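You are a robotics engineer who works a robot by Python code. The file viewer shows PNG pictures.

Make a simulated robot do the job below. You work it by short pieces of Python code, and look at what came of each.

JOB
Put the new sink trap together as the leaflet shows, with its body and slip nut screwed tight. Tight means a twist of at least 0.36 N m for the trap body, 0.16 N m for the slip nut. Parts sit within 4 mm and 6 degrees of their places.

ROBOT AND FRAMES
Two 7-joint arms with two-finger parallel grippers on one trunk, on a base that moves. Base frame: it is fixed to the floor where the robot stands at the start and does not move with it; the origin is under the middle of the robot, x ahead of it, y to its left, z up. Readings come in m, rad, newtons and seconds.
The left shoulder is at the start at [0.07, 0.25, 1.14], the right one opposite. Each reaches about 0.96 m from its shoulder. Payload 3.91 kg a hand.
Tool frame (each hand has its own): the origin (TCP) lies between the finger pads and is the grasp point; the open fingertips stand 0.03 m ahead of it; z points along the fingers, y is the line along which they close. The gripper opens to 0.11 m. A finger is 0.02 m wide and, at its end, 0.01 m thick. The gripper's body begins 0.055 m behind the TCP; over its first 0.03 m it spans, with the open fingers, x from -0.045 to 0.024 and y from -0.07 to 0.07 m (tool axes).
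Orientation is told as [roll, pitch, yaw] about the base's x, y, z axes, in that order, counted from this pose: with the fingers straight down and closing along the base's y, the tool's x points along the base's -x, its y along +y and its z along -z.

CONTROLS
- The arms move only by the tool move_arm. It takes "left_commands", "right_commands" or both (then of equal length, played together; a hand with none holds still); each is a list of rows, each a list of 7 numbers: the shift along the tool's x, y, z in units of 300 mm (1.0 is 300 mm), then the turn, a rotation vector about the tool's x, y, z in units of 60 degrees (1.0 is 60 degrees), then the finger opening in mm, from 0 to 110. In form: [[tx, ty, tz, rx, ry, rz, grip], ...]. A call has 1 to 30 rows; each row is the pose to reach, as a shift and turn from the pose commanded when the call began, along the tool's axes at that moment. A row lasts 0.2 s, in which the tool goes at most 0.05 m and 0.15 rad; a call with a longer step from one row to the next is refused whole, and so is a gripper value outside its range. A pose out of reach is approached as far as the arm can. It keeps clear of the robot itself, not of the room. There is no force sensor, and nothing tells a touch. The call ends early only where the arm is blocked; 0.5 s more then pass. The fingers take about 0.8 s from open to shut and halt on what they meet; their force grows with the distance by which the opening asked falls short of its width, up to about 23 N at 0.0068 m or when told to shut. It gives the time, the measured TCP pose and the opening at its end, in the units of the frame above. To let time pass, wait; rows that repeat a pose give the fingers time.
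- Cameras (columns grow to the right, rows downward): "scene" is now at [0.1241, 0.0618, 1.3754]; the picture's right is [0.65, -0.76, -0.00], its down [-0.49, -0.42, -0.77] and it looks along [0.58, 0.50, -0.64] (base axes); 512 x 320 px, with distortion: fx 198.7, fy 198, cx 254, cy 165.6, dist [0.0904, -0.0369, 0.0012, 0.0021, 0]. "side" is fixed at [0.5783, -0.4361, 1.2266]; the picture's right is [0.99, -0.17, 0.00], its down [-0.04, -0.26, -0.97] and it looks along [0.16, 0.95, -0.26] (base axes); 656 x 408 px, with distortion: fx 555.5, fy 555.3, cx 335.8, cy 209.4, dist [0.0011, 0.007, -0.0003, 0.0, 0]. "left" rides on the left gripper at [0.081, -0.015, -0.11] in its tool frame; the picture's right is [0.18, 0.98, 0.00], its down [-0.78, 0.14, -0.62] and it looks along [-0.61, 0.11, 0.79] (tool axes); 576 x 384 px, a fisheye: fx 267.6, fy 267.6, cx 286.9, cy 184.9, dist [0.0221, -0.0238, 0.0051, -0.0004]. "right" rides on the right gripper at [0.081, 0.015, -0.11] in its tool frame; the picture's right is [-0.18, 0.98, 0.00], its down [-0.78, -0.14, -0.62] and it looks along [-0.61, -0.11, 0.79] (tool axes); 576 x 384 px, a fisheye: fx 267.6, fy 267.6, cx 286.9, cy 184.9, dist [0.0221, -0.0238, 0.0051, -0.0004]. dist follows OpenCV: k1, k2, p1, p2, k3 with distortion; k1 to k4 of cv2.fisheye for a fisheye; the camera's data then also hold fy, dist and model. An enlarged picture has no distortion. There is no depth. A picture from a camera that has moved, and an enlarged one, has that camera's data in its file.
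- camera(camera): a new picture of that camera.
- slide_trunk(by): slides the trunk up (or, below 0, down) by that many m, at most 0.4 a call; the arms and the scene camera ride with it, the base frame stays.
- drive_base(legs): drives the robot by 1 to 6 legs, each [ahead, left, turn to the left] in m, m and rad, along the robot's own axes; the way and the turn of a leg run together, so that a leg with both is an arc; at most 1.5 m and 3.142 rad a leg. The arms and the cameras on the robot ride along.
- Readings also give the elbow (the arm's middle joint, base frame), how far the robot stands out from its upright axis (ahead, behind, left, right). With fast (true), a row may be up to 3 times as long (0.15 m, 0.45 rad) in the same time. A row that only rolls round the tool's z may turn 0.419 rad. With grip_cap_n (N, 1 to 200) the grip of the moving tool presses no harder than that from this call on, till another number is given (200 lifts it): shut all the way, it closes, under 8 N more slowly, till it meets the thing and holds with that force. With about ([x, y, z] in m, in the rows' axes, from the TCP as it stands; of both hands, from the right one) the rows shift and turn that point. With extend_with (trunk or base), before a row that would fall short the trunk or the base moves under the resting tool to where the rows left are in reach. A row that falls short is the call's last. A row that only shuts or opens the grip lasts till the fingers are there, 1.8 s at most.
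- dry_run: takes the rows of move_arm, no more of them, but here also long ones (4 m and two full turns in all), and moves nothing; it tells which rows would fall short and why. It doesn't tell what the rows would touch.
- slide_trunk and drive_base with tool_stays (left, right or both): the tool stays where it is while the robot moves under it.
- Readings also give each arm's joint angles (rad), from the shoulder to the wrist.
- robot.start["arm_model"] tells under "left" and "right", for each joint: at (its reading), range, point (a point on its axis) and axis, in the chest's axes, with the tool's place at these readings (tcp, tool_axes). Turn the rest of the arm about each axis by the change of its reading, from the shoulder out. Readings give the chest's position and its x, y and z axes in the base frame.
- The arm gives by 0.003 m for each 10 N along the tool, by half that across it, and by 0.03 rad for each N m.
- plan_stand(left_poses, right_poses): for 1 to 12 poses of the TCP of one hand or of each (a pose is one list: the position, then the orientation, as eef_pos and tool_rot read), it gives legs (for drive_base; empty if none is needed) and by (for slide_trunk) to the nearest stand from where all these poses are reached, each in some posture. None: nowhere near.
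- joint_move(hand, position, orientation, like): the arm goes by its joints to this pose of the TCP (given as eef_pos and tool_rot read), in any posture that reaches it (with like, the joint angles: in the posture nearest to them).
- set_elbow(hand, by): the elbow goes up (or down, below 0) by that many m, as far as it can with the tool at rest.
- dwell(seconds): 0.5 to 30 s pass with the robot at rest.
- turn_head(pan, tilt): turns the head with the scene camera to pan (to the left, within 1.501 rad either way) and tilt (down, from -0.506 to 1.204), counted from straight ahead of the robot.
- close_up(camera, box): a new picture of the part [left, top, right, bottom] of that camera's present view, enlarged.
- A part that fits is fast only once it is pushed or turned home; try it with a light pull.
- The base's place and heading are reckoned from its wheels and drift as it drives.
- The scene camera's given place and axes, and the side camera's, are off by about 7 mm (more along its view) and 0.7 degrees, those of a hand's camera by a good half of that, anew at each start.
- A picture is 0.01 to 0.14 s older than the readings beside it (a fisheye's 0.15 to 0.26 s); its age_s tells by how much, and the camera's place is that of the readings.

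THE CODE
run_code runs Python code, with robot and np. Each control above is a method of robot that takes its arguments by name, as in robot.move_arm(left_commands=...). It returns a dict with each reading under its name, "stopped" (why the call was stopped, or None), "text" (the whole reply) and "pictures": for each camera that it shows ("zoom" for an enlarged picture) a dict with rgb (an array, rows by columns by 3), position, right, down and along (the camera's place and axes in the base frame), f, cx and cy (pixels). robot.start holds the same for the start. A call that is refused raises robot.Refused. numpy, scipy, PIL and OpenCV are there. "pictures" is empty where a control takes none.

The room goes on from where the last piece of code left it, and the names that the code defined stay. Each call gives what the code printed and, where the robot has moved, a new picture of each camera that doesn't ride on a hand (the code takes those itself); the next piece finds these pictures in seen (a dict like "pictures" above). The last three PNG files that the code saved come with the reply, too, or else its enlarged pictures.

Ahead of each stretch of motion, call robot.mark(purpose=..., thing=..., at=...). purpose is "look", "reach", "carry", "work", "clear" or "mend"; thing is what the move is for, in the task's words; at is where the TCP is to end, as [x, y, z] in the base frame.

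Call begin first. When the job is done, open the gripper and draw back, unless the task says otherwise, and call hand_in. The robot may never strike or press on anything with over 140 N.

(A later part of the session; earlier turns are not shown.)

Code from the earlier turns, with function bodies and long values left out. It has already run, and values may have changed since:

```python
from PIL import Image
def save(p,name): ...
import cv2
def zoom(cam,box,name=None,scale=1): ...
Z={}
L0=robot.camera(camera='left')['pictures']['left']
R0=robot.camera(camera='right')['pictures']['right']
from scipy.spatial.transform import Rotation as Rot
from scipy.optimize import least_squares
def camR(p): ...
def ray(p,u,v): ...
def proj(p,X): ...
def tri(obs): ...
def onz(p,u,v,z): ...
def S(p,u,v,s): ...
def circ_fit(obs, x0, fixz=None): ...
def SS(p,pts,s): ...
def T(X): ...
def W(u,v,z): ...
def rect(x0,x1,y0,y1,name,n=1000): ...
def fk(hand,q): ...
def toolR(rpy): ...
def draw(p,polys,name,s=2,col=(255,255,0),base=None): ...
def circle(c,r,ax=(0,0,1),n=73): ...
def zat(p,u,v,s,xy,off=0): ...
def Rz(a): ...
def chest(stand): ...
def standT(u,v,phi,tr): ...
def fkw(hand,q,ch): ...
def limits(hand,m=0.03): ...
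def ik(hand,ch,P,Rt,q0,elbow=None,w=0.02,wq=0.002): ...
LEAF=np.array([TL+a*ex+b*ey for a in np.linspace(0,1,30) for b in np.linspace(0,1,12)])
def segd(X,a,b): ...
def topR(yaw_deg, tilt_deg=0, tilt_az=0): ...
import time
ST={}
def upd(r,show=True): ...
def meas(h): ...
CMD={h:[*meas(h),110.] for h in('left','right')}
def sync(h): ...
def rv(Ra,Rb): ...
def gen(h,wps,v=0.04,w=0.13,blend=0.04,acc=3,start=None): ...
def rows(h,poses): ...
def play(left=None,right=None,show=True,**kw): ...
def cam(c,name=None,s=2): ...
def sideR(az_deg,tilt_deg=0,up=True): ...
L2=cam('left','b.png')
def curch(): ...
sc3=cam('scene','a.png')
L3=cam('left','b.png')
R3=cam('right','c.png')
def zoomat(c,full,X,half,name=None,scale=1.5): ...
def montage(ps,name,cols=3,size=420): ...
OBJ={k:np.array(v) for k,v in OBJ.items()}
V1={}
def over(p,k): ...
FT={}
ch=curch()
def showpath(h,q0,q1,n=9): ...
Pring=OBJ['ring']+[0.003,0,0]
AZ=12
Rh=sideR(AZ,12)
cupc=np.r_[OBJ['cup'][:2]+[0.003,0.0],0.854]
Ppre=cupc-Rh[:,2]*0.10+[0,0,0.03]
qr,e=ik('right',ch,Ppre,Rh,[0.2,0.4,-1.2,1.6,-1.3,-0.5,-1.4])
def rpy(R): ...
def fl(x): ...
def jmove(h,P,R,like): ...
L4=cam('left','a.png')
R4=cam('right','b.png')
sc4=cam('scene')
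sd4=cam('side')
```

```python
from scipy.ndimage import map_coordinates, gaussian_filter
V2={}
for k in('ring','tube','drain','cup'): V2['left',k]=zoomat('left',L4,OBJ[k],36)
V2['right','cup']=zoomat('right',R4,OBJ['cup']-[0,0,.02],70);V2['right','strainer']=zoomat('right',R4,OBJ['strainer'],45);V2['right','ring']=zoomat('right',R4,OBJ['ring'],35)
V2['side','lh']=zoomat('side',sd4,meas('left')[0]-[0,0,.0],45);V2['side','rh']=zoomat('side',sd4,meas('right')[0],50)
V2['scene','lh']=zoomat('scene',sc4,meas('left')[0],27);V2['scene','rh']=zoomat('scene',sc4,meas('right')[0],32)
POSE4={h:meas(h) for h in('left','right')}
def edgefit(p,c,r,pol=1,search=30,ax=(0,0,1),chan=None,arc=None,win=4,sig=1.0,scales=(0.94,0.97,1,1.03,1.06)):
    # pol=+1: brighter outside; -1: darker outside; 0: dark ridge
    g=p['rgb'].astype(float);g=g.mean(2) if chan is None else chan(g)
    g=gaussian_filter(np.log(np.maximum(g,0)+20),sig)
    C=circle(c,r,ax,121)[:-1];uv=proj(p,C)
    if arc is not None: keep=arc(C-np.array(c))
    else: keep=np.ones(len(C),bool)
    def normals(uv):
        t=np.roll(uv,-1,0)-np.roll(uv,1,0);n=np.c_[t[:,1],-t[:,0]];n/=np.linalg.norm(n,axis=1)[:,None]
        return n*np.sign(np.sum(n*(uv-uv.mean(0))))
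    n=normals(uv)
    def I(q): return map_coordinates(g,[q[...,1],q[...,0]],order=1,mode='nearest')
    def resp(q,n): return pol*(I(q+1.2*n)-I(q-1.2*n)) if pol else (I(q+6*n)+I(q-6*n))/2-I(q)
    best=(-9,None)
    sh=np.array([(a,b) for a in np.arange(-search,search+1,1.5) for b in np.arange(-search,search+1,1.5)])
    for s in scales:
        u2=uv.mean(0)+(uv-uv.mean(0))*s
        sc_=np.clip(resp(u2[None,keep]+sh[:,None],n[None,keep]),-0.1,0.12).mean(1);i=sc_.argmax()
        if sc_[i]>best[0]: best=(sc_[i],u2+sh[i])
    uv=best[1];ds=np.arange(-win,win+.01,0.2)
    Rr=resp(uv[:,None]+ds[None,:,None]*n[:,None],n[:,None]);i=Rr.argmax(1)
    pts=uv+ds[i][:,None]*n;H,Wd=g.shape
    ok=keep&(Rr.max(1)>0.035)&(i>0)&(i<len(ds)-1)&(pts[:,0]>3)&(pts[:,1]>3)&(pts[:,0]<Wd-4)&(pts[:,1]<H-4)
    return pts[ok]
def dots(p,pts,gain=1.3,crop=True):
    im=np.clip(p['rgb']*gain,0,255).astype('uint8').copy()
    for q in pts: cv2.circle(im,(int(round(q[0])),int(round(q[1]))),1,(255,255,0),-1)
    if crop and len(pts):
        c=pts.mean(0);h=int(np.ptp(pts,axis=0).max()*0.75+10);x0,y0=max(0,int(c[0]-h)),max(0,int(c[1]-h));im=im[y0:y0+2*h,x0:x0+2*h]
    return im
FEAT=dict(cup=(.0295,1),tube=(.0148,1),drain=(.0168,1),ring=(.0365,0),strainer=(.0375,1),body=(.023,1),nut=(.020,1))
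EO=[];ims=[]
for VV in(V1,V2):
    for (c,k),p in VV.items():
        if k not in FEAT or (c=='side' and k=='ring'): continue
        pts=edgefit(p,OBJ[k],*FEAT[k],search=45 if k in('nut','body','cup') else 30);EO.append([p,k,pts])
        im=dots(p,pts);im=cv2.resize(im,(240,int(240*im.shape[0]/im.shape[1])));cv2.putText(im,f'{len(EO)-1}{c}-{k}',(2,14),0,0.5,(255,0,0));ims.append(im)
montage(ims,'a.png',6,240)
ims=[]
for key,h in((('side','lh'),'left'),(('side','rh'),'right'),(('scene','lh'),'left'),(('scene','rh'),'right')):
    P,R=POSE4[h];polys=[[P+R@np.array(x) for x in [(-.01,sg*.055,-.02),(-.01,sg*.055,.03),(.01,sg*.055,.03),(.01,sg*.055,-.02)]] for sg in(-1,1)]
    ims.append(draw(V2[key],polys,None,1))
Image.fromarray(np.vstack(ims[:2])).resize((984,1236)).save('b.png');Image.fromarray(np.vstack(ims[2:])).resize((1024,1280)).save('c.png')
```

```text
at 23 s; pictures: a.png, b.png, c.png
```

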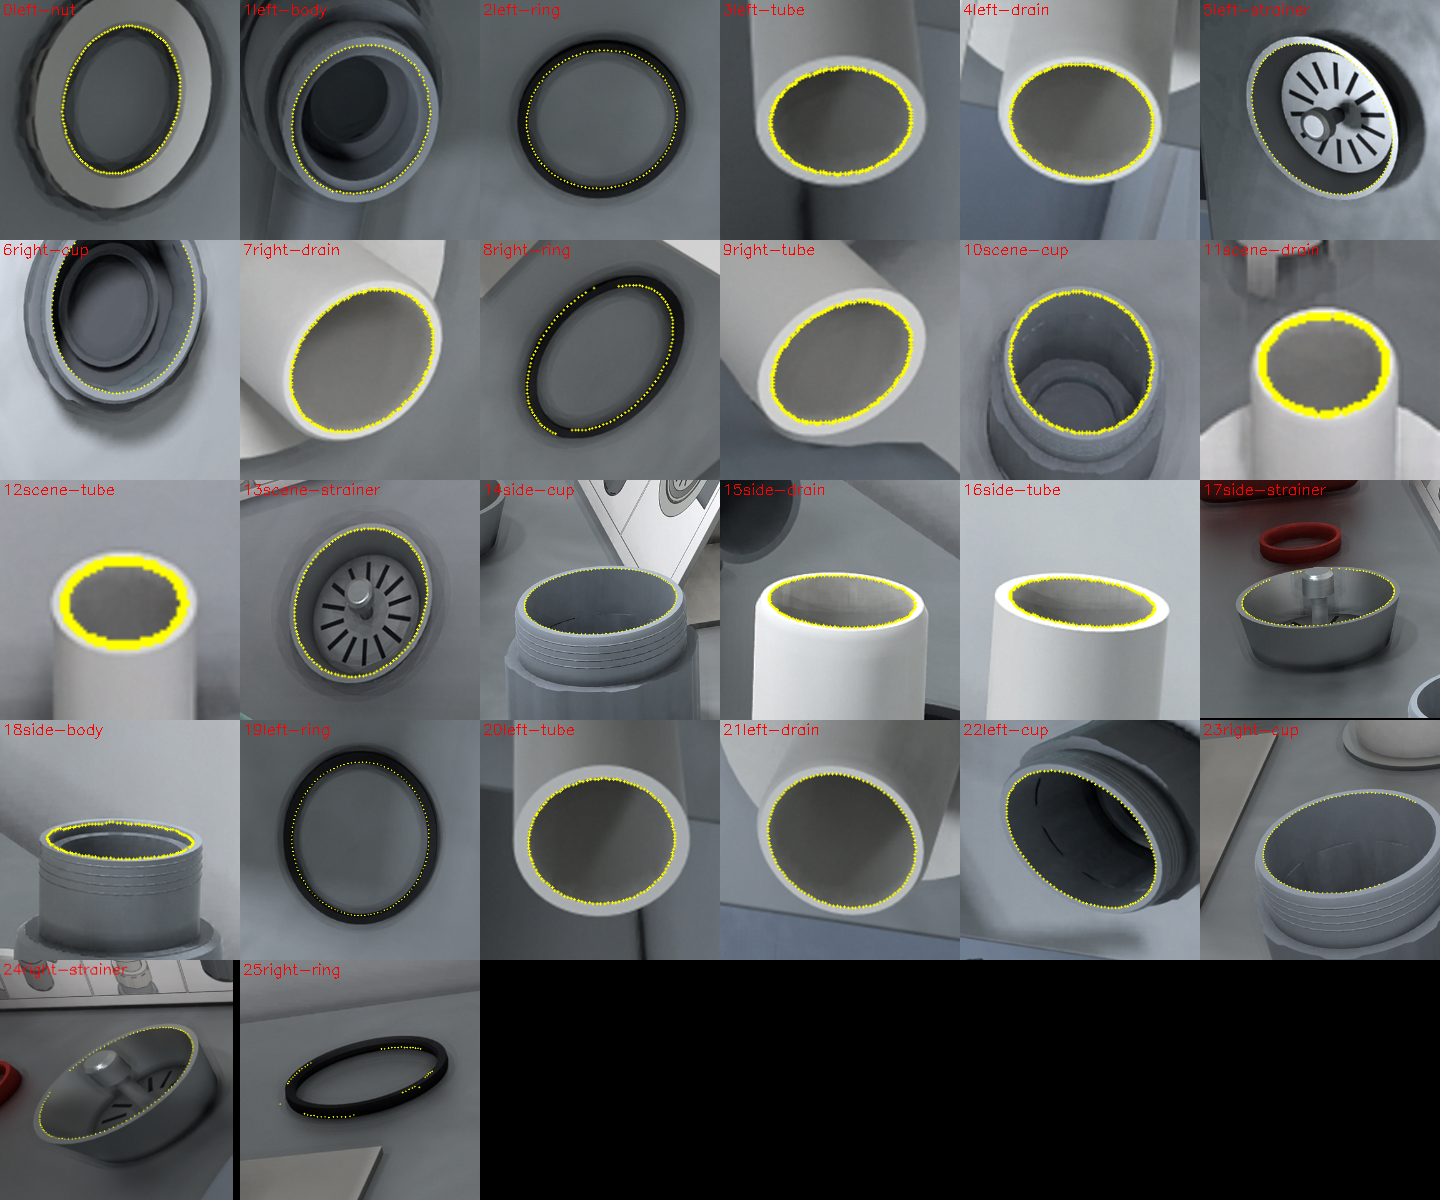

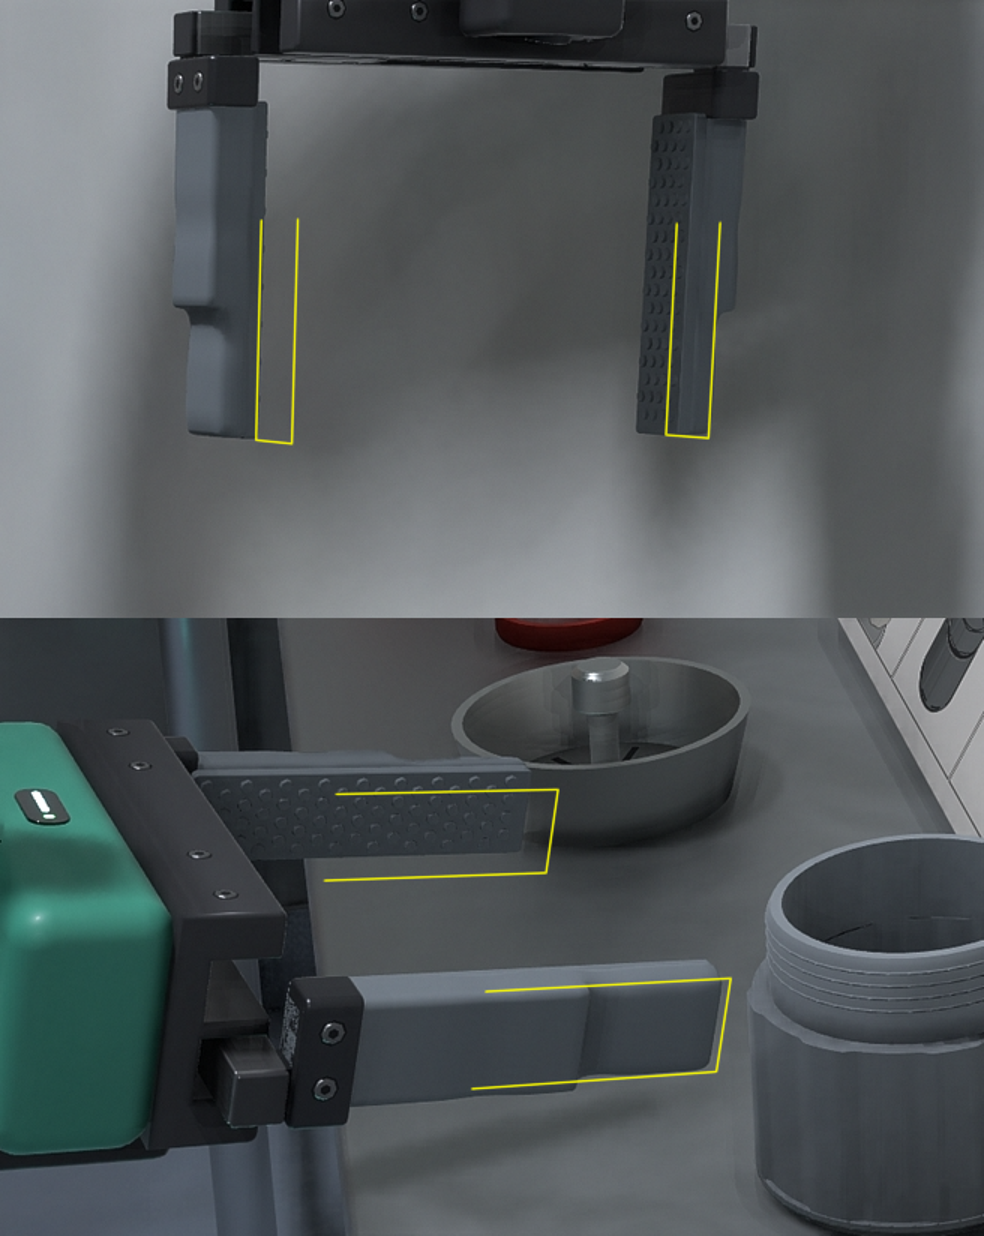

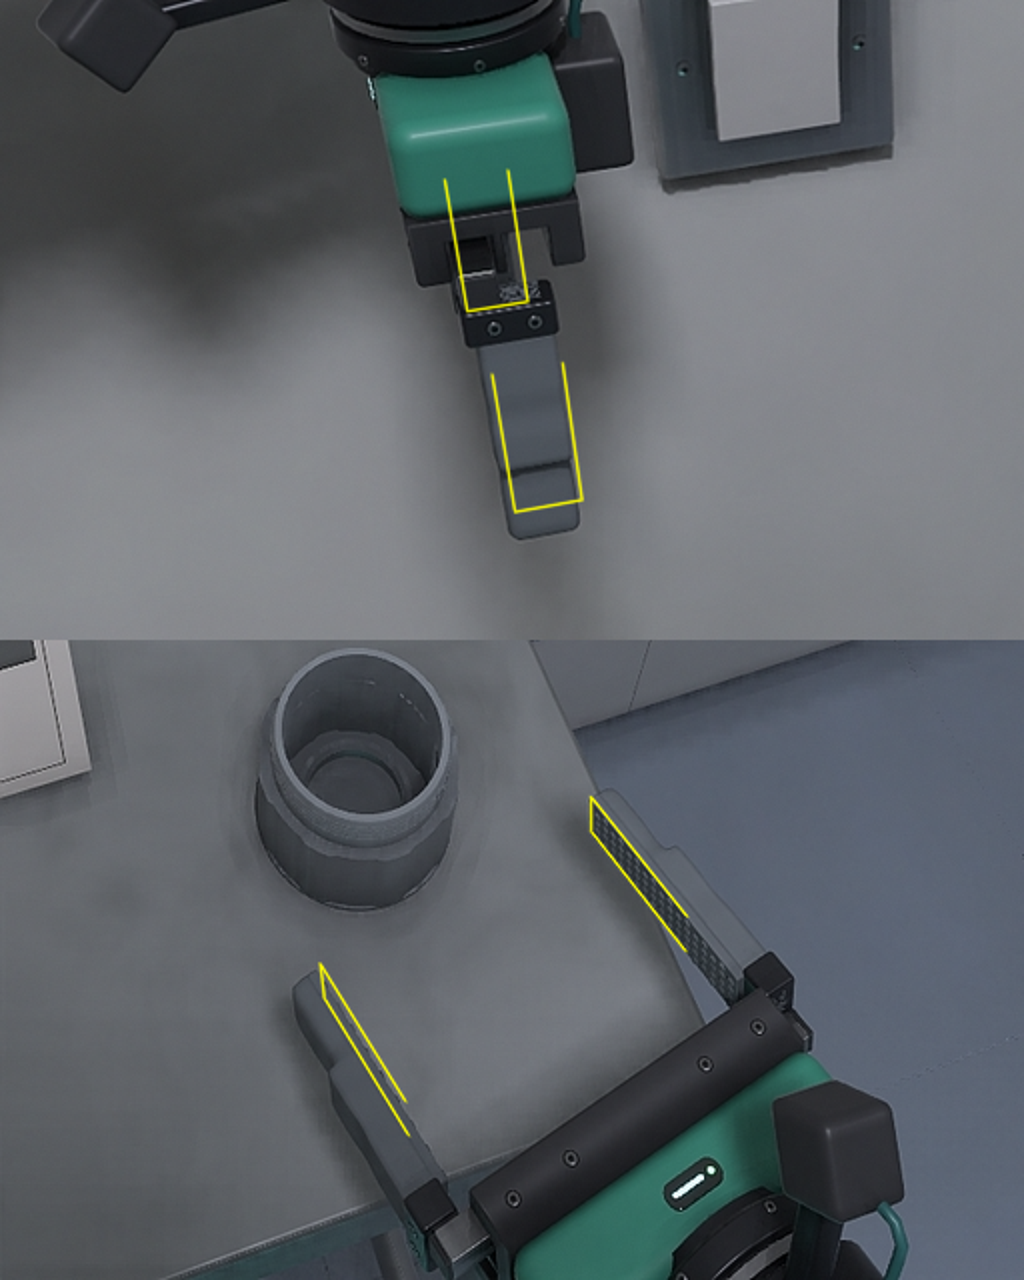

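```python
SCR={};ims=[]
for h,full,pts in(('left',L4,[(283,427),(427,450),(782,490),(888,495)]),('right',R4,[(268,514),(383,510),(764,467),(911,440)])):
    for i,(u,v) in enumerate(pts):
        o,d=ray(*S(full,u,v,2));X=o+d*0.08
        p=zoomat(h,full,X,32);uv=proj(p,X)[0];SCR[h,i]=(p,uv)
        x0,y0=int(uv[0])-70,int(uv[1])-70
        im=np.clip(p['rgb'][y0:y0+140,x0:x0+140]*2.0,0,255).astype('uint8');im=cv2.resize(im,(280,280),interpolation=cv2.INTER_CUBIC)
        cv2.drawMarker(im,(int((uv[0]-x0)*2),int((uv[1]-y0)*2)),(255,255,0),cv2.MARKER_CROSS,10);ims.append(im)
montage(ims,'a.png',4,280)
```

```text
at 23 s; pictures: a.png
```

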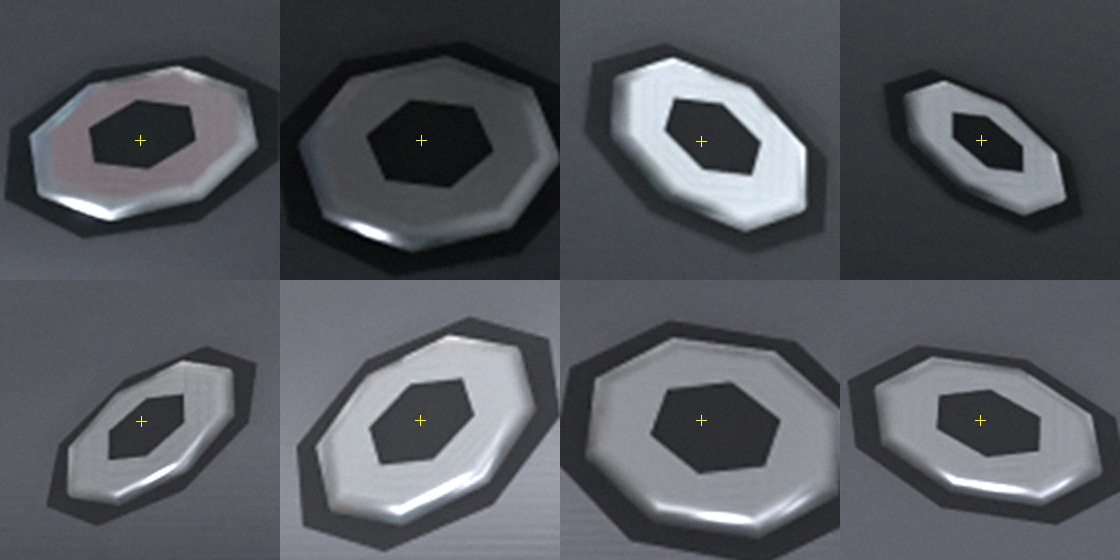

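```python
offs={('left',0):(142.5,134),('left',1):(430-280,143.5),('left',2):(713-560,136),('left',3):(987-840,142),('right',0):(146.5,426.5-280),('right',1):(422-280,422-280),('right',2):(716-560,428-280),('right',3):(989-840,423-280)}
GO=[] # (picture, hand, toolpose, name, uv, sigma_px)
for (h,i),(p,uv) in SCR.items():
    q=np.array([int(uv[0])-70,int(uv[1])-70])+(np.array(offs[h,i])+.5)/2-.5
    GO.append((p,h,p['tool'],('screw',i),q,1.5))
for (h,sg),(a,b) in {('left',-1):((344,108),(350,272)),('left',1):((290,98),(227,235)),('right',-1):((314,117),(379,259)),('right',1):((288,127),(277,284))}.items():
    p=FT[h,sg];GO.append((p,h,p['tool'],('tip',1,sg),np.array(a,float),3));GO.append((p,h,p['tool'],('tip',-1,sg),np.array(b,float),3))
def addG(p,h,pose,name,uv,s,dy=0,sig=1.0): GO.append((p,h,pose,name,np.array([(uv[0]+.5)/s-.5,(uv[1]-dy+.5)/s-.5]),sig))
for i,uv in enumerate([(118,731),(140,765),(199,854),(225,894)]): addG(V2['side','rh'],'right',POSE4['right'],('screw',i),uv,1.5,618)
for i,uv in enumerate([(514,1198),(571,1158),(705,1064),(757,1027)]): addG(V2['scene','rh'],'right',POSE4['right'],('screw',i),uv,2,640,0.7)
addG(V2['side','rh'],'right',POSE4['right'],('tip',1,-1),(531,770),1.5,618,1.5);addG(V2['side','rh'],'right',POSE4['right'],('tip',-1,-1),(521,851),1.5,618,1.5)
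addG(V2['side','lh'],'left',POSE4['left'],('tip',1,1),(636,432),1.5,0,1.5);addG(V2['side','lh'],'left',POSE4['left'],('tip',-1,1),(679,436),1.5,0,2.5)
addG(V2['scene','rh'],'right',POSE4['right'],('tip',1,1),(594,796),2,640,1.5)
CAMS=['left','right','scene','side']
DEL={c:np.zeros(6) for c in CAMS}
def camof(p):
    return p['cam']
def corr(p,dl=None,extra=None):
    d=DEL[p['cam']] if dl is None else dl
    if extra is not None: d=d+extra
    R=camR(p);R2=R@Rot.from_rotvec(d[:3]).as_matrix()
    return {**p,'position':np.array(p['position'])+R@d[3:],'right':R2[:,0],'down':R2[:,1],'along':R2[:,2]}
def cres(p,pts,c,r,ax=(0,0,1.)):
    ax=np.array(ax,float);R=camR(p)
    def f(q):
        d=np.c_[(q[:,0]-p['cx'])/p['f'],(q[:,1]-p['cy'])/p['f'],np.ones(len(q))]@R.T
        X=p['position']+d*(((c-p['position'])@ax)/(d@ax))[:,None];return np.linalg.norm(X-c,axis=1)-r
    f0=f(pts);g=np.hypot(f(pts+[.5,0])-f0,f(pts+[0,.5])-f0)*2;return f0/g
def gpoint(name,gp):
    if name[0]=='screw': return np.array([gp[0],[-gp[3],-gp[2],gp[2],gp[3]][name[1]],gp[1]])
    w=name[3] if len(name)>3 else 0.055
    return np.array([name[1]*gp[4],name[2]*(w+gp[5]),0.03+gp[6]])
GP=np.array([0.024,-0.062,0.027,0.047,0.0105,0,0])
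CIRC={k:np.r_[OBJ[k],FEAT[k][0]] for k in FEAT if k!='ring'}
def pkey(p): return (p['cam'],)+tuple(np.round(p['position'],4))
def bundle(verbose=True):
    global GP
    obs=[o for o in EO if o[1] in CIRC];names=sorted({o[1] for o in obs})
    keys=sorted({pkey(o[0]) for o in obs if o[0]['cam']!='side'})
    x0=np.r_[np.concatenate([DEL[c] for c in CAMS]),GP,np.concatenate([CIRC[k] for k in names]),np.zeros(6*len(keys))]
    def unpack(x):
        D={c:x[6*i:6*i+6] for i,c in enumerate(CAMS)};gp=x[24:31];C={k:x[31+4*i:35+4*i] for i,k in enumerate(names)};n=31+4*len(names)
        return D,gp,C,{k:x[n+6*i:n+6*i+6] for i,k in enumerate(keys)}
    def res(x,det=False):
        D,gp,C,E=unpack(x);out=[]
        for p,k,pts in obs:
            e=cres(corr(p,D[p['cam']],E.get(pkey(p))),pts[::4],C[k][:3],C[k][3]);out.append(e/1.2)
            if det: print(p['cam'],k,round(float(np.sqrt(np.median(e**2))),2),end=' | ')
        for p,h,(P,R),name,uv,sg in GO:
            e=proj(corr(p,D[p['cam']]),P+R@gpoint(name,gp))[0]-uv;out.append(e/sg)
            if det: print(p['cam'],h,name,e.round(1),end=' | ')
        for c in CAMS: out.append(D[c]/(np.r_[[.005]*3,[.003]*3] if c in('left','right') else np.r_[[.012]*3,[.008]*3]))
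        out.append((gp[4:]-[.0105,0,0])/[.001,.0007,.0005])
        for k in keys: out.append(E[k]/np.r_[[.001]*3,[.0003]*3])
        return np.concatenate(out)
    r=least_squares(res,x0,loss='soft_l1',x_scale=1e-3,max_nfev=30)
    D,GP,C,E=unpack(r.x);DEL.update(D);CIRC.update(C)
    if verbose: res(r.x,True);print()
    for c in CAMS: print(c,np.degrees(DEL[c][:3]).round(2),(DEL[c][3:]*1000).round(1))
    print('GP',GP)
    for k in names: print(k,CIRC[k],T(CIRC[k][:3]))
t0=time.time();bundle();print(time.time()-t0)
```

```text
left nut 0.09 | left body 0.31 | left tube 0.17 | left drain 0.15 | left strainer 0.22 | right cup 0.09 | right drain 0.12 | right tube 0.16 | scene cup 0.21 | scene drain 0.27 | scene tube 0.12 | scene strainer 0.14 | side cup 0.12 | side drain 0.19 | side tube 0.15 | side strainer 0.13 | side body 0.93 | left tube 0.17 | left drain 0.17 | left cup 0.27 | right cup 0.15 | right strainer 0.14 | left left ('screw', 0) [-0.2 -0.4] | left left ('screw', 1) [ 0.4 -0.3] | left left ('screw', 2) [0.4 0.9] | left left ('screw', 3) [-0.2  0.7] | right right ('screw', 0) [ 0.1 -0. ] | right right ('screw', 1) [ 0.4 -0.1] | right right ('screw', 2) [0.2 0.3] | right right ('screw', 3) [-0.2  0.8] | left left ('tip', 1, -1) [-3.9 16.4] | left left ('tip', -1, -1) [-3.7  6.6] | left left ('tip', 1, 1) [-2.9 17.9] | left left ('tip', -1, 1) [-3.8 18.9] | right right ('tip', 1, -1) [-4.9 -5.9] | right right ('tip', -1, -1) [-5.5 -5.2] | right right ('tip', 1, 1) [-5.4 -6. ] | right right ('tip', -1, 1) [-4.4 -2.8] | side right ('screw', 0) [0.2 0.1] | side right ('screw', 1) [ 0.2 -0.3] | side right ('screw', 2) [-0.2 -0.5] | side right ('screw', 3) [-0.1 -0.6] | scene right ('screw', 0) [-0.5  0. ] | scene right ('screw', 1) [-0.1 -0.1] | scene right ('screw',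 2) [ 0.2 -0. ] | scene right ('screw', 3) [ 0.7 -0. ] | side right ('tip', 1, -1) [1.2 0.8] | side right ('tip', -1, -1) [-0.1  0.9] | side left ('tip', 1, 1) [1.2 0. ] | side left ('tip', -1, 1) [-0.  -0.6] | scene right ('tip', 1, 1) [-2.   0.9] | 
left [-0.34 -0.05 -0.01] [-0.7  2.6  2.9]
right [-0.08 -0.21 -0.14] [-2.2  2.7  7.8]
scene [0.14 0.06 0.09] [ 0.1 -0.7 -3.8]
side [ 0.11  0.45 -0.18] [-0.4  4.4 -5.2]
GP [ 0.0236 -0.0645  0.0253  0.0461  0.0098  0.0008 -0.0001]
body [0.8245 0.6249 0.9251 0.024 ] [0.4315 0.3795 0.9251]
cup [0.5818 0.2759 0.8853 0.0294] [0.1309 0.0789 0.8853]
drain [0.807  0.3064 0.9262 0.0169] [0.3579 0.0691 0.9262]
nut [0.8041 0.7511 0.8459 0.0202] [0.4338 0.5073 0.8459]
strainer [0.4976 0.4951 0.8455 0.0384] [0.0868 0.3096 0.8455]
tube [0.9361 0.3038 0.9329 0.0149] [0.4845 0.0437 0.9329]
17.92728614807129
at 23 s; pictures: none, as the robot has not moved
```

```python
def mount(p,pose): P,R=pose;return R.T@(p['position']-P),R.T@camR(p)
for h,lst in(('left',[(L0,(np.array([0.3989,0.52,1.1202]),toolR([-0.004,0.001,-0.001]))),(L2,(np.array([0.4206,0.4995,1.3582]),toolR([0.001,0.002,-0.784]))),(L3,FT['left',1]['tool']),(FT['left',1],FT['left',1]['tool']),(L4,POSE4['left']),(SCR['left',0][0],POSE4['left'])]),('right',[(R0,(np.array([0.5387,0.0349,1.1055]),toolR([-0.001,0.003,-0.001]))),(R3,FT['right',1]['tool']),(FT['right',1],FT['right',1]['tool']),(R4,POSE4['right']),(SCR['right',0][0],POSE4['right'])])):
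    for p,pose in lst:
        t,R=mount(p,pose);print(h,t,R[:,2],R[:,0])
r=robot.camera(camera='left');print(r.keys(),r['text'])
```

```text
left [ 0.0823 -0.0137 -0.1107] [-0.6064  0.111   0.7874] [ 0.178   0.984  -0.0017]
left [ 0.0823 -0.0141 -0.1117] [-0.6053  0.1091  0.7885] [0.1782 0.984  0.0006]
left [ 0.0813 -0.0151 -0.1104] [-0.6051  0.109   0.7887] [0.1783 0.984  0.0009]
left [ 0.0813 -0.0151 -0.1104] [-0.6051  0.109   0.7887] [0.1783 0.984  0.0009]
left [ 0.0803 -0.0154 -0.1119] [-0.606   0.1104  0.7878] [ 0.1775  0.9842 -0.0014]
left [ 0.0803 -0.0154 -0.1119] [-0.606   0.1104  0.7878] [ 0.1775  0.9842 -0.0014]
right [ 0.0821  0.0164 -0.1097] [-0.6071 -0.1084  0.7872] [-0.1779  0.9841 -0.0018]
right [ 0.0808  0.0152 -0.1107] [-0.6064 -0.1128  0.7872] [-0.1808  0.9835  0.0017]
right [ 0.0808  0.0152 -0.1107] [-0.6064 -0.1128  0.7872] [-0.1808  0.9835  0.0017]
right [ 0.0817  0.0142 -0.111 ] [-0.6063 -0.1093  0.7877] [-0.179   0.9839 -0.0011]
right [ 0.0817  0.0142 -0.111 ] [-0.6063 -0.1093  0.7877] [-0.179   0.9839 -0.0011]
dict_keys(['stopped', 'text', 'taken', 'pictures']) taken
at 23 s; pictures: none, as the robot has not moved
```

```python
def _mt(s):
    z=np.array([-0.606,0.110*s,0.7878]);x=np.array([0.1785*s,0.984,0]);z/=np.linalg.norm(z);x-=z*(x@z);x/=np.linalg.norm(x)
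    return np.array([0.0813,-0.015*s,-0.1105]),np.c_[x,np.cross(z,x),z]
MT={'left':_mt(1),'right':_mt(-1)}
def toolof(p,h=None):
    t,Rm=MT[h or p['cam']];R=camR(p)@Rm.T;u,_,vt=np.linalg.svd(R);R=u@vt;return np.array(p['position'])-R@t,R
def avgpose(a,b): return (a[0]+b[0])/2,Rot.from_matrix([a[1],b[1]]).mean().as_matrix()
PP={'left':avgpose(POSE4['left'],toolof(L4,'left')),'right':avgpose(POSE4['right'],toolof(R4,'right'))}
GO=[(p,h,toolof(p) if p['cam']==h else PP[h],n,uv,sg) for p,h,pose,n,uv,sg in GO]
bundle()
```

```text
left nut 0.09 | left body 0.31 | left tube 0.2 | left drain 0.21 | left strainer 0.17 | right cup 0.16 | right drain 0.15 | right tube 0.14 | scene cup 0.14 | scene drain 0.27 | scene tube 0.14 | scene strainer 0.09 | side cup 0.12 | side drain 0.13 | side tube 0.14 | side strainer 0.12 | side body 0.9 | left tube 0.17 | left drain 0.18 | left cup 0.29 | right cup 0.12 | right strainer 0.11 | left left ('screw', 0) [-0.1  0.3] | left left ('screw', 1) [ 0.2 -0.1] | left left ('screw', 2) [0.2 0.1] | left left ('screw', 3) [ 0.1 -0.2] | right right ('screw', 0) [-0.1  0.8] | right right ('screw', 1) [0.3 0.5] | right right ('screw', 2) [ 0.1 -0.5] | right right ('screw', 3) [-0.4 -0.2] | left left ('tip', 1, -1) [-2.  1.] | left left ('tip', -1, -1) [-1.5 -7.2] | left left ('tip', 1, 1) [-0.9  0.3] | left left ('tip', -1, 1) [-1.7  2.8] | right right ('tip', 1, -1) [-0.3 -1.4] | right right ('tip', -1, -1) [-1.2 -0.6] | right right ('tip', 1, 1) [-1.8 -1.6] | right right ('tip', -1, 1) [-1.3  1.2] | side right ('screw', 0) [0.  0.3] | side right ('screw', 1) [ 0.2 -0. ] | side right ('screw', 2) [ 0.2 -0.4] | side right ('screw', 3) [ 0.5 -0.6] | scene right ('screw', 0) [-0.3  0.1] | scene right ('screw', 1) [ 0. -0.] | scene right ('screw', 2) [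 0.1 -0.1] | scene right ('screw', 3) [ 0.5 -0.2] | side right ('tip', 1, -1) [0.4 0.8] | side right ('tip', -1, -1) [-1.1  1.2] | side left ('tip', 1, 1) [0.8 0.4] | side left ('tip', -1, 1) [-0.2 -0.1] | scene right ('tip', 1, 1) [-2.3  1.1] | 
left [-0.29 -0.06  0.14] [-1.2  4.3  2.6]
right [-0.1  -0.15 -0.03] [-3.1  2.9  7.5]
scene [0.39 0.13 0.31] [ 0.8  2.3 -4.5]
side [ 0.12  0.67 -0.22] [-3.7  4.  -5.7]
GP [ 0.0235 -0.0645  0.0252  0.0459  0.0098  0.0009 -0.0002]
body [0.8253 0.6239 0.9259 0.024 ] [0.4322 0.3784 0.9259]
cup [0.5816 0.2758 0.8857 0.0294] [0.1307 0.0789 0.8857]
drain [0.8069 0.3057 0.927  0.0169] [0.3576 0.0684 0.927 ]
nut [0.819  0.7562 0.7692 0.0228] [0.4494 0.5097 0.7692]
strainer [0.4983 0.4951 0.8458 0.0384] [0.0875 0.3095 0.8458]
tube [0.9359 0.3027 0.9339 0.0149] [0.4842 0.0427 0.9339]
at 23 s; pictures: none, as the robot has not moved
```

```python
CIRC.pop('nut')
def silfit(views,x0,fix={}):
    # ring with rectangular section: x,y,z0,z1,ro,ri
    def res(x):
        x=x.copy()
        for i,v in fix.items(): x[i]=v
        out=[]
        for p,po,pi in views:
            if len(po): out.append(np.minimum(cres(p,po,np.array([x[0],x[1],x[2]]),x[4]),cres(p,po,np.array([x[0],x[1],x[3]]),x[4])))
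            if len(pi): out.append(np.maximum(cres(p,pi,np.array([x[0],x[1],x[2]]),x[5]),cres(p,pi,np.array([x[0],x[1],x[3]]),x[5])))
        return np.concatenate(out)
    r=least_squares(res,x0,loss='soft_l1',x_scale=1e-3);return r.x,np.sqrt(np.median(r.fun**2))
rc=np.array([0.8655,0.448,0.823]);views=[];ims=[]
for p in(V1['left','ring'],V2['left','ring'],V1['right','ring'],V2['right','ring']):
    p=corr(p);po=edgefit(p,rc,.039,1,25,win=9);pi=edgefit(p,rc,.034,-1,25,win=9);views.append((p,po,pi));ims.append(dots(p,np.r_[po,pi]))
x,e=silfit(views,np.array([*rc[:2],0.821,0.825,.039,.034]));print(x,e,T(x[:3]));RING=x
montage(ims,'a.png',4,350)
cx,cy,cz,_=CIRC['cup']
p=corr(V1['side','cup']);draw(p,[circle([cx,cy,z],r) for z,r in((cz,.0325),(0.869,.0375),(0.821,.036))],'b.png',2)
p=corr(V2['right','cup']);draw(p,[circle([cx,cy,z],r) for z,r in((cz,.0325),(0.869,.0375),(0.821,.036))],'c.png',1.8)
```

```text
[0.8675 0.4473 0.8195 0.8222 0.0384 0.0337] 0.865968554396747 [0.4424 0.197  0.8195]
at 23 s; pictures: a.png, b.png, c.png
```

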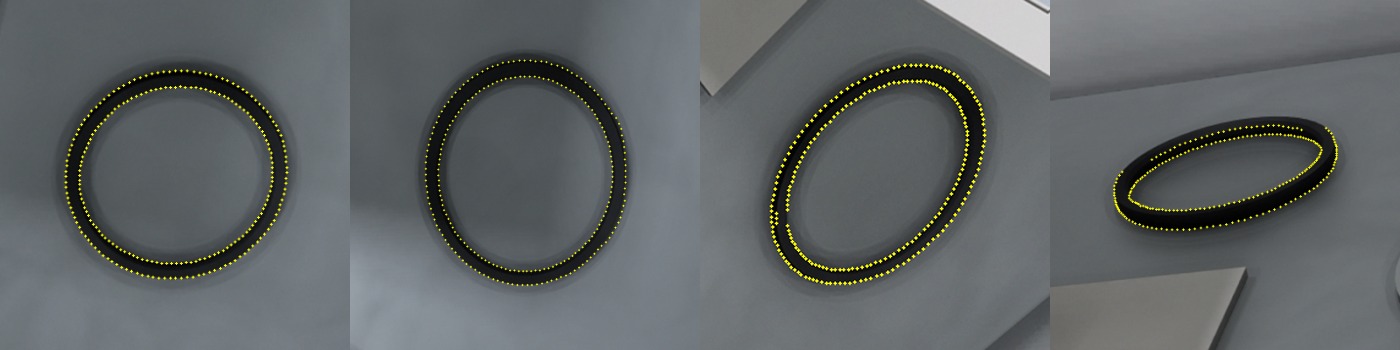

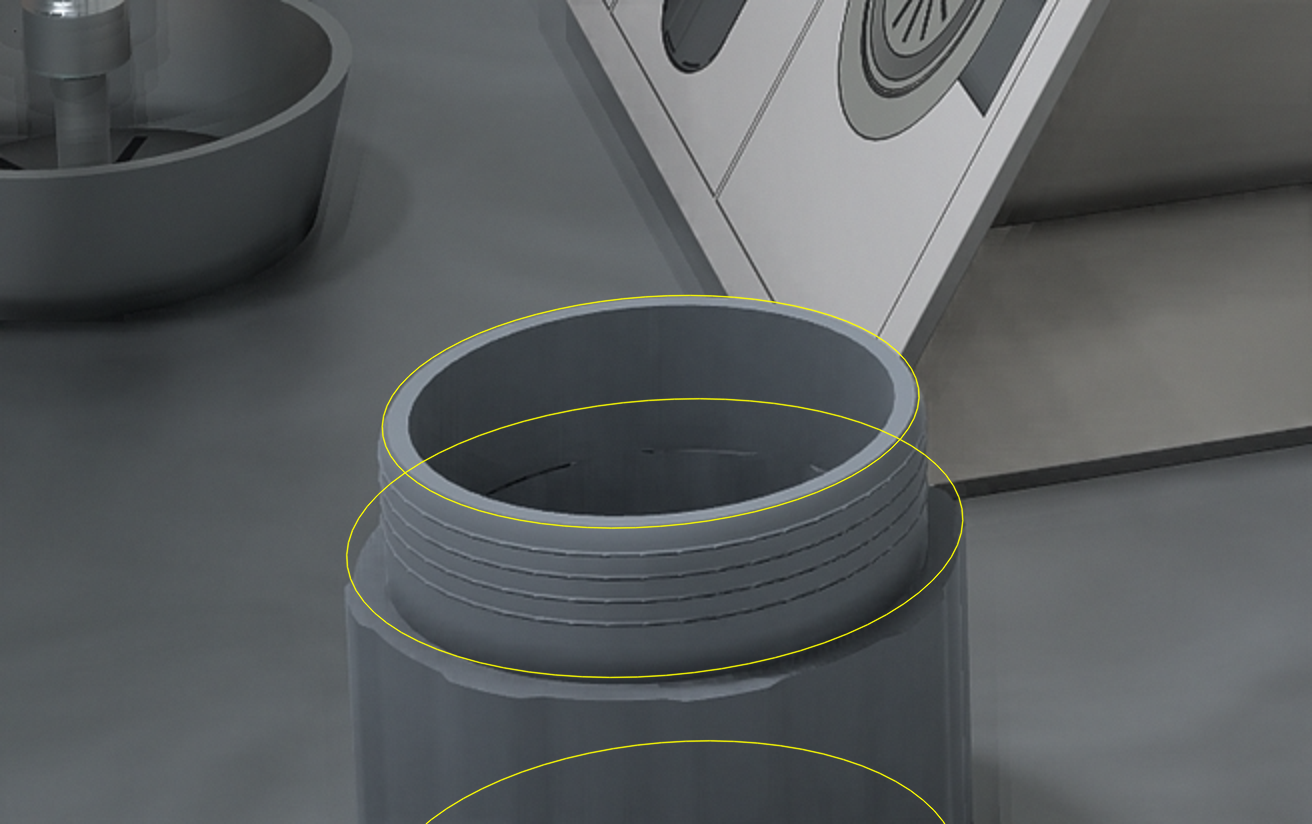

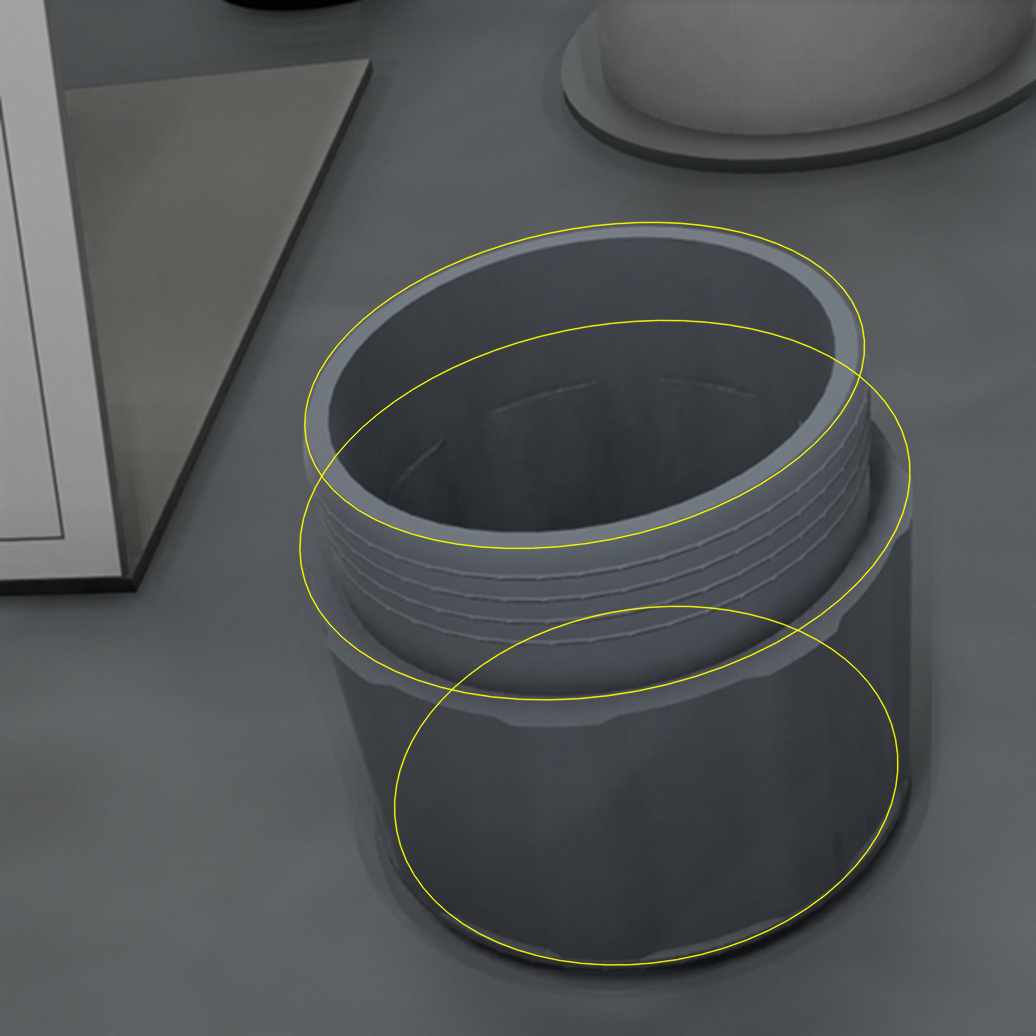

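```python
ZT=0.820
for p,c in((L4,'left'),(R4,'right'),(sc4,'scene'),(sd4,'side'),(L3,'left'),(R3,'right'),(sc3,'scene')): p['cam']=c
p=corr(V2['scene','rh'])
print([T(onz(*S(p,u,v-640,2),ZT)) for u,v in((170,1279),(380,1205),(530,641),(575,735))])
print([T(onz(*S(corr(L4),u,v,2),ZT)) for u,v in((198,252),(180,100),(635,300),(712,10))])
p=corr(V2['side','rh']);print([T(onz(*S(p,u,v-618,1.5),ZT)) for u,v in((278,630),(350,1220))])
# body with outlet
b=CIRC['body'];p=corr(V1['left','body']);ps=corr({**Z['s_nut'],'cam':'side'})
def bodymodel(c0,az,L=0.081,ro=0.019,ho=0.044):
    d=np.array([np.cos(az),np.sin(az),0])
    return [circle(c0+[0,0,z],r) for z,r in((0.106,.0268),(0.075,.034),(0.018,.038),(0,.038))]+[circle(c0+d*L+[0,0,ho],ro,d)]
c0=np.array([b[0],b[1],ZT])
o,d=ray(*S(ps,688,428,1.5))
for t in np.arange(1.06,1.11,0.005):
    X=o+d*t;print(np.linalg.norm(X[:2]-b[:2]).round(4),(X[2]-ZT).round(4),np.degrees(np.arctan2(*(X[:2]-b[:2])[::-1])).round(1))
draw(p,bodymodel(c0,np.radians(-76)),'a.png',1.6);draw(ps,bodymodel(c0,np.radians(-76)),'b.png',1.5)
```

```text
[array([0.006 , 0.1905, 0.82  ]), array([0.0052, 0.1164, 0.82  ]), array([ 0.173 , -0.0149,  0.82  ]), array([ 0.132 , -0.0159,  0.82  ])]
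[array([ 0.0068, -0.0135,  0.82  ]), array([0.0077, 0.1779, 0.82  ]), array([ 0.5426, -0.0065,  0.82  ]), array([0.5442, 0.3103, 0.82  ])]
[array([0.0037, 0.4766, 0.82  ]), array([0.0051, 0.0942, 0.82  ])]
0.1048 0.0536 -79.3
0.1006 0.052 -78.1
0.0964 0.0503 -76.8
0.0923 0.0487 -75.4
0.0883 0.047 -73.9
0.0843 0.0454 -72.2
0.0804 0.0437 -70.3
0.0766 0.0421 -68.3
0.0729 0.0404 -66.0
0.0694 0.0388 -63.5
0.066 0.0371 -60.8
at 23 s; pictures: a.png, b.png
```

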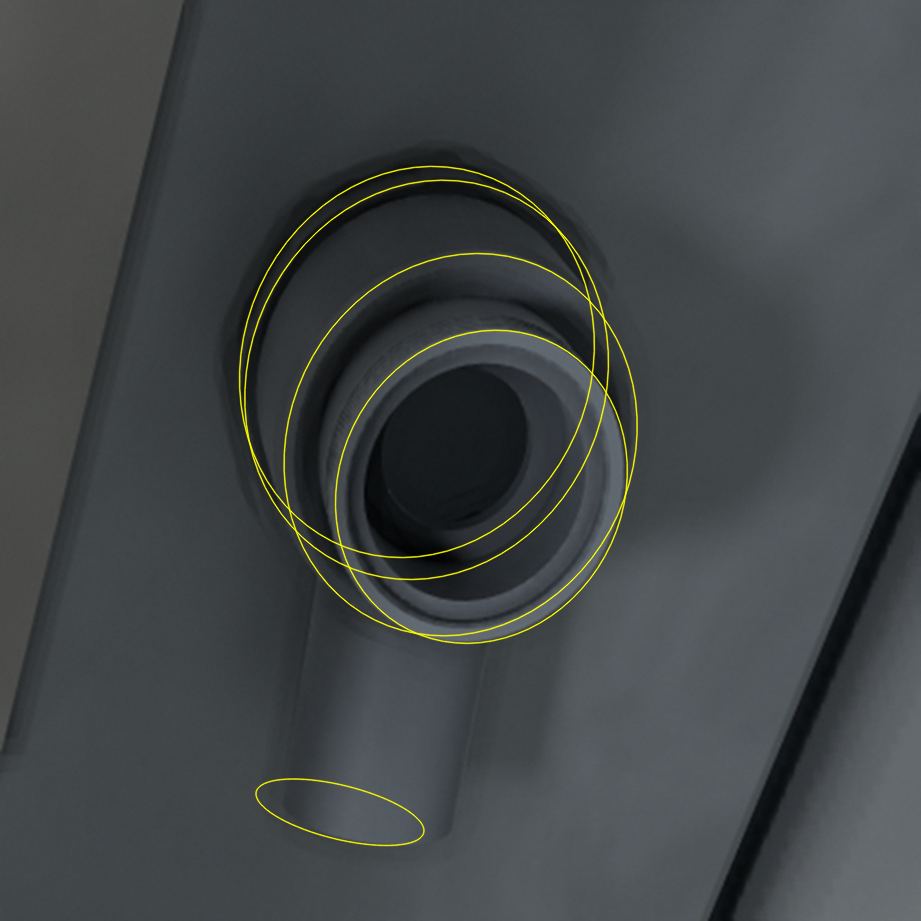

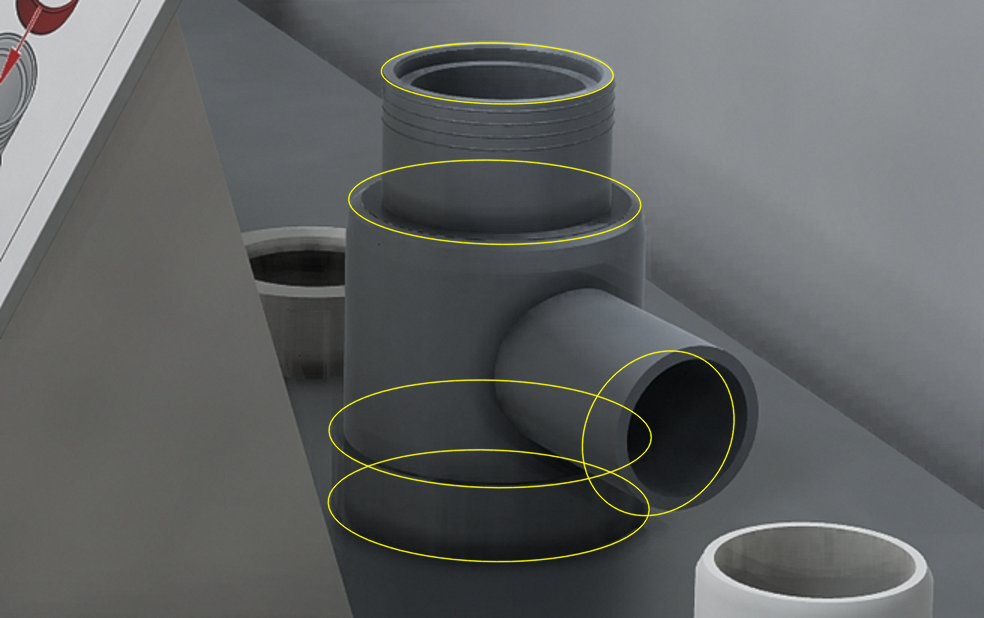

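```python
cupc=np.r_[CIRC['cup'][:2],0.856];Pg=cupc-Rh[:,2]*0.018
pr=gen('right',[(Pg-Rh[:,2]*0.04,Rh,100),(Pg,Rh,96)],v=0.02,blend=0.02)
ringc=np.r_[RING[:2],0]
pl=gen('left',[(ringc+[0,0,1.0],topR(-90),95)],v=0.03)
print(len(pr),len(pl),robot.dry_run(left_commands=rows('left',pl))['text'],robot.dry_run(right_commands=rows('right',pr))['text'])
robot.mark(purpose='reach',thing='trap cup',at=fl(Pg))
play(left=pl,right=pr)
def armclear(h='left'):
    p,R,pts,_=fkw(h,ST[h+'_joint angles'],curch());off=meas(h)[0]-p
    return round(segd(LEAF,pts[3]+off,pts[5]+off),3)
LEAF=LEAF+np.array([0.007,-0.004,0])
print('clear',armclear())
L5=cam('left');R5=cam('right','b.png');sd5=cam('side');L5['cam']='left';R5['cam']='right';sd5['cam']='side'
zoomat('side',sd5,Pg,60,'a.png')
Image.fromarray(L5['rgb']).resize((1152,768)).save('c.png')
```

```text
8 11 every row is in reach every row is in reach
left [0.865  0.4473 1.    ] T [0.4399 0.1975 1.    ] [ 0.002  0.002 -1.398] g 0.0949 q [ 1.57  0.86 -2.14  1.4   1.67 -1.01 -0.35] elbT [0.311 0.487 1.388]
right [0.5663 0.2673 0.859 ] T [0.1141 0.0733 0.859 ] [ 0.01   1.359 -2.745] g 0.097 q [ 0.31  0.31 -1.27  1.44 -1.61 -0.23 -1.07] elbT [-0.391 -0.094  1.034]
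left meas-cmd mm [-2.5  0.   0. ] rot(tool) [-0.002   0.002   0.0052]
right meas-cmd mm [ 1.  -1.9 -0.7] rot(tool) [-0.0011 -0.0023 -0.0019]
clear 0.155
at 25 s; pictures: scene, side, b.png, a.png, c.png
```

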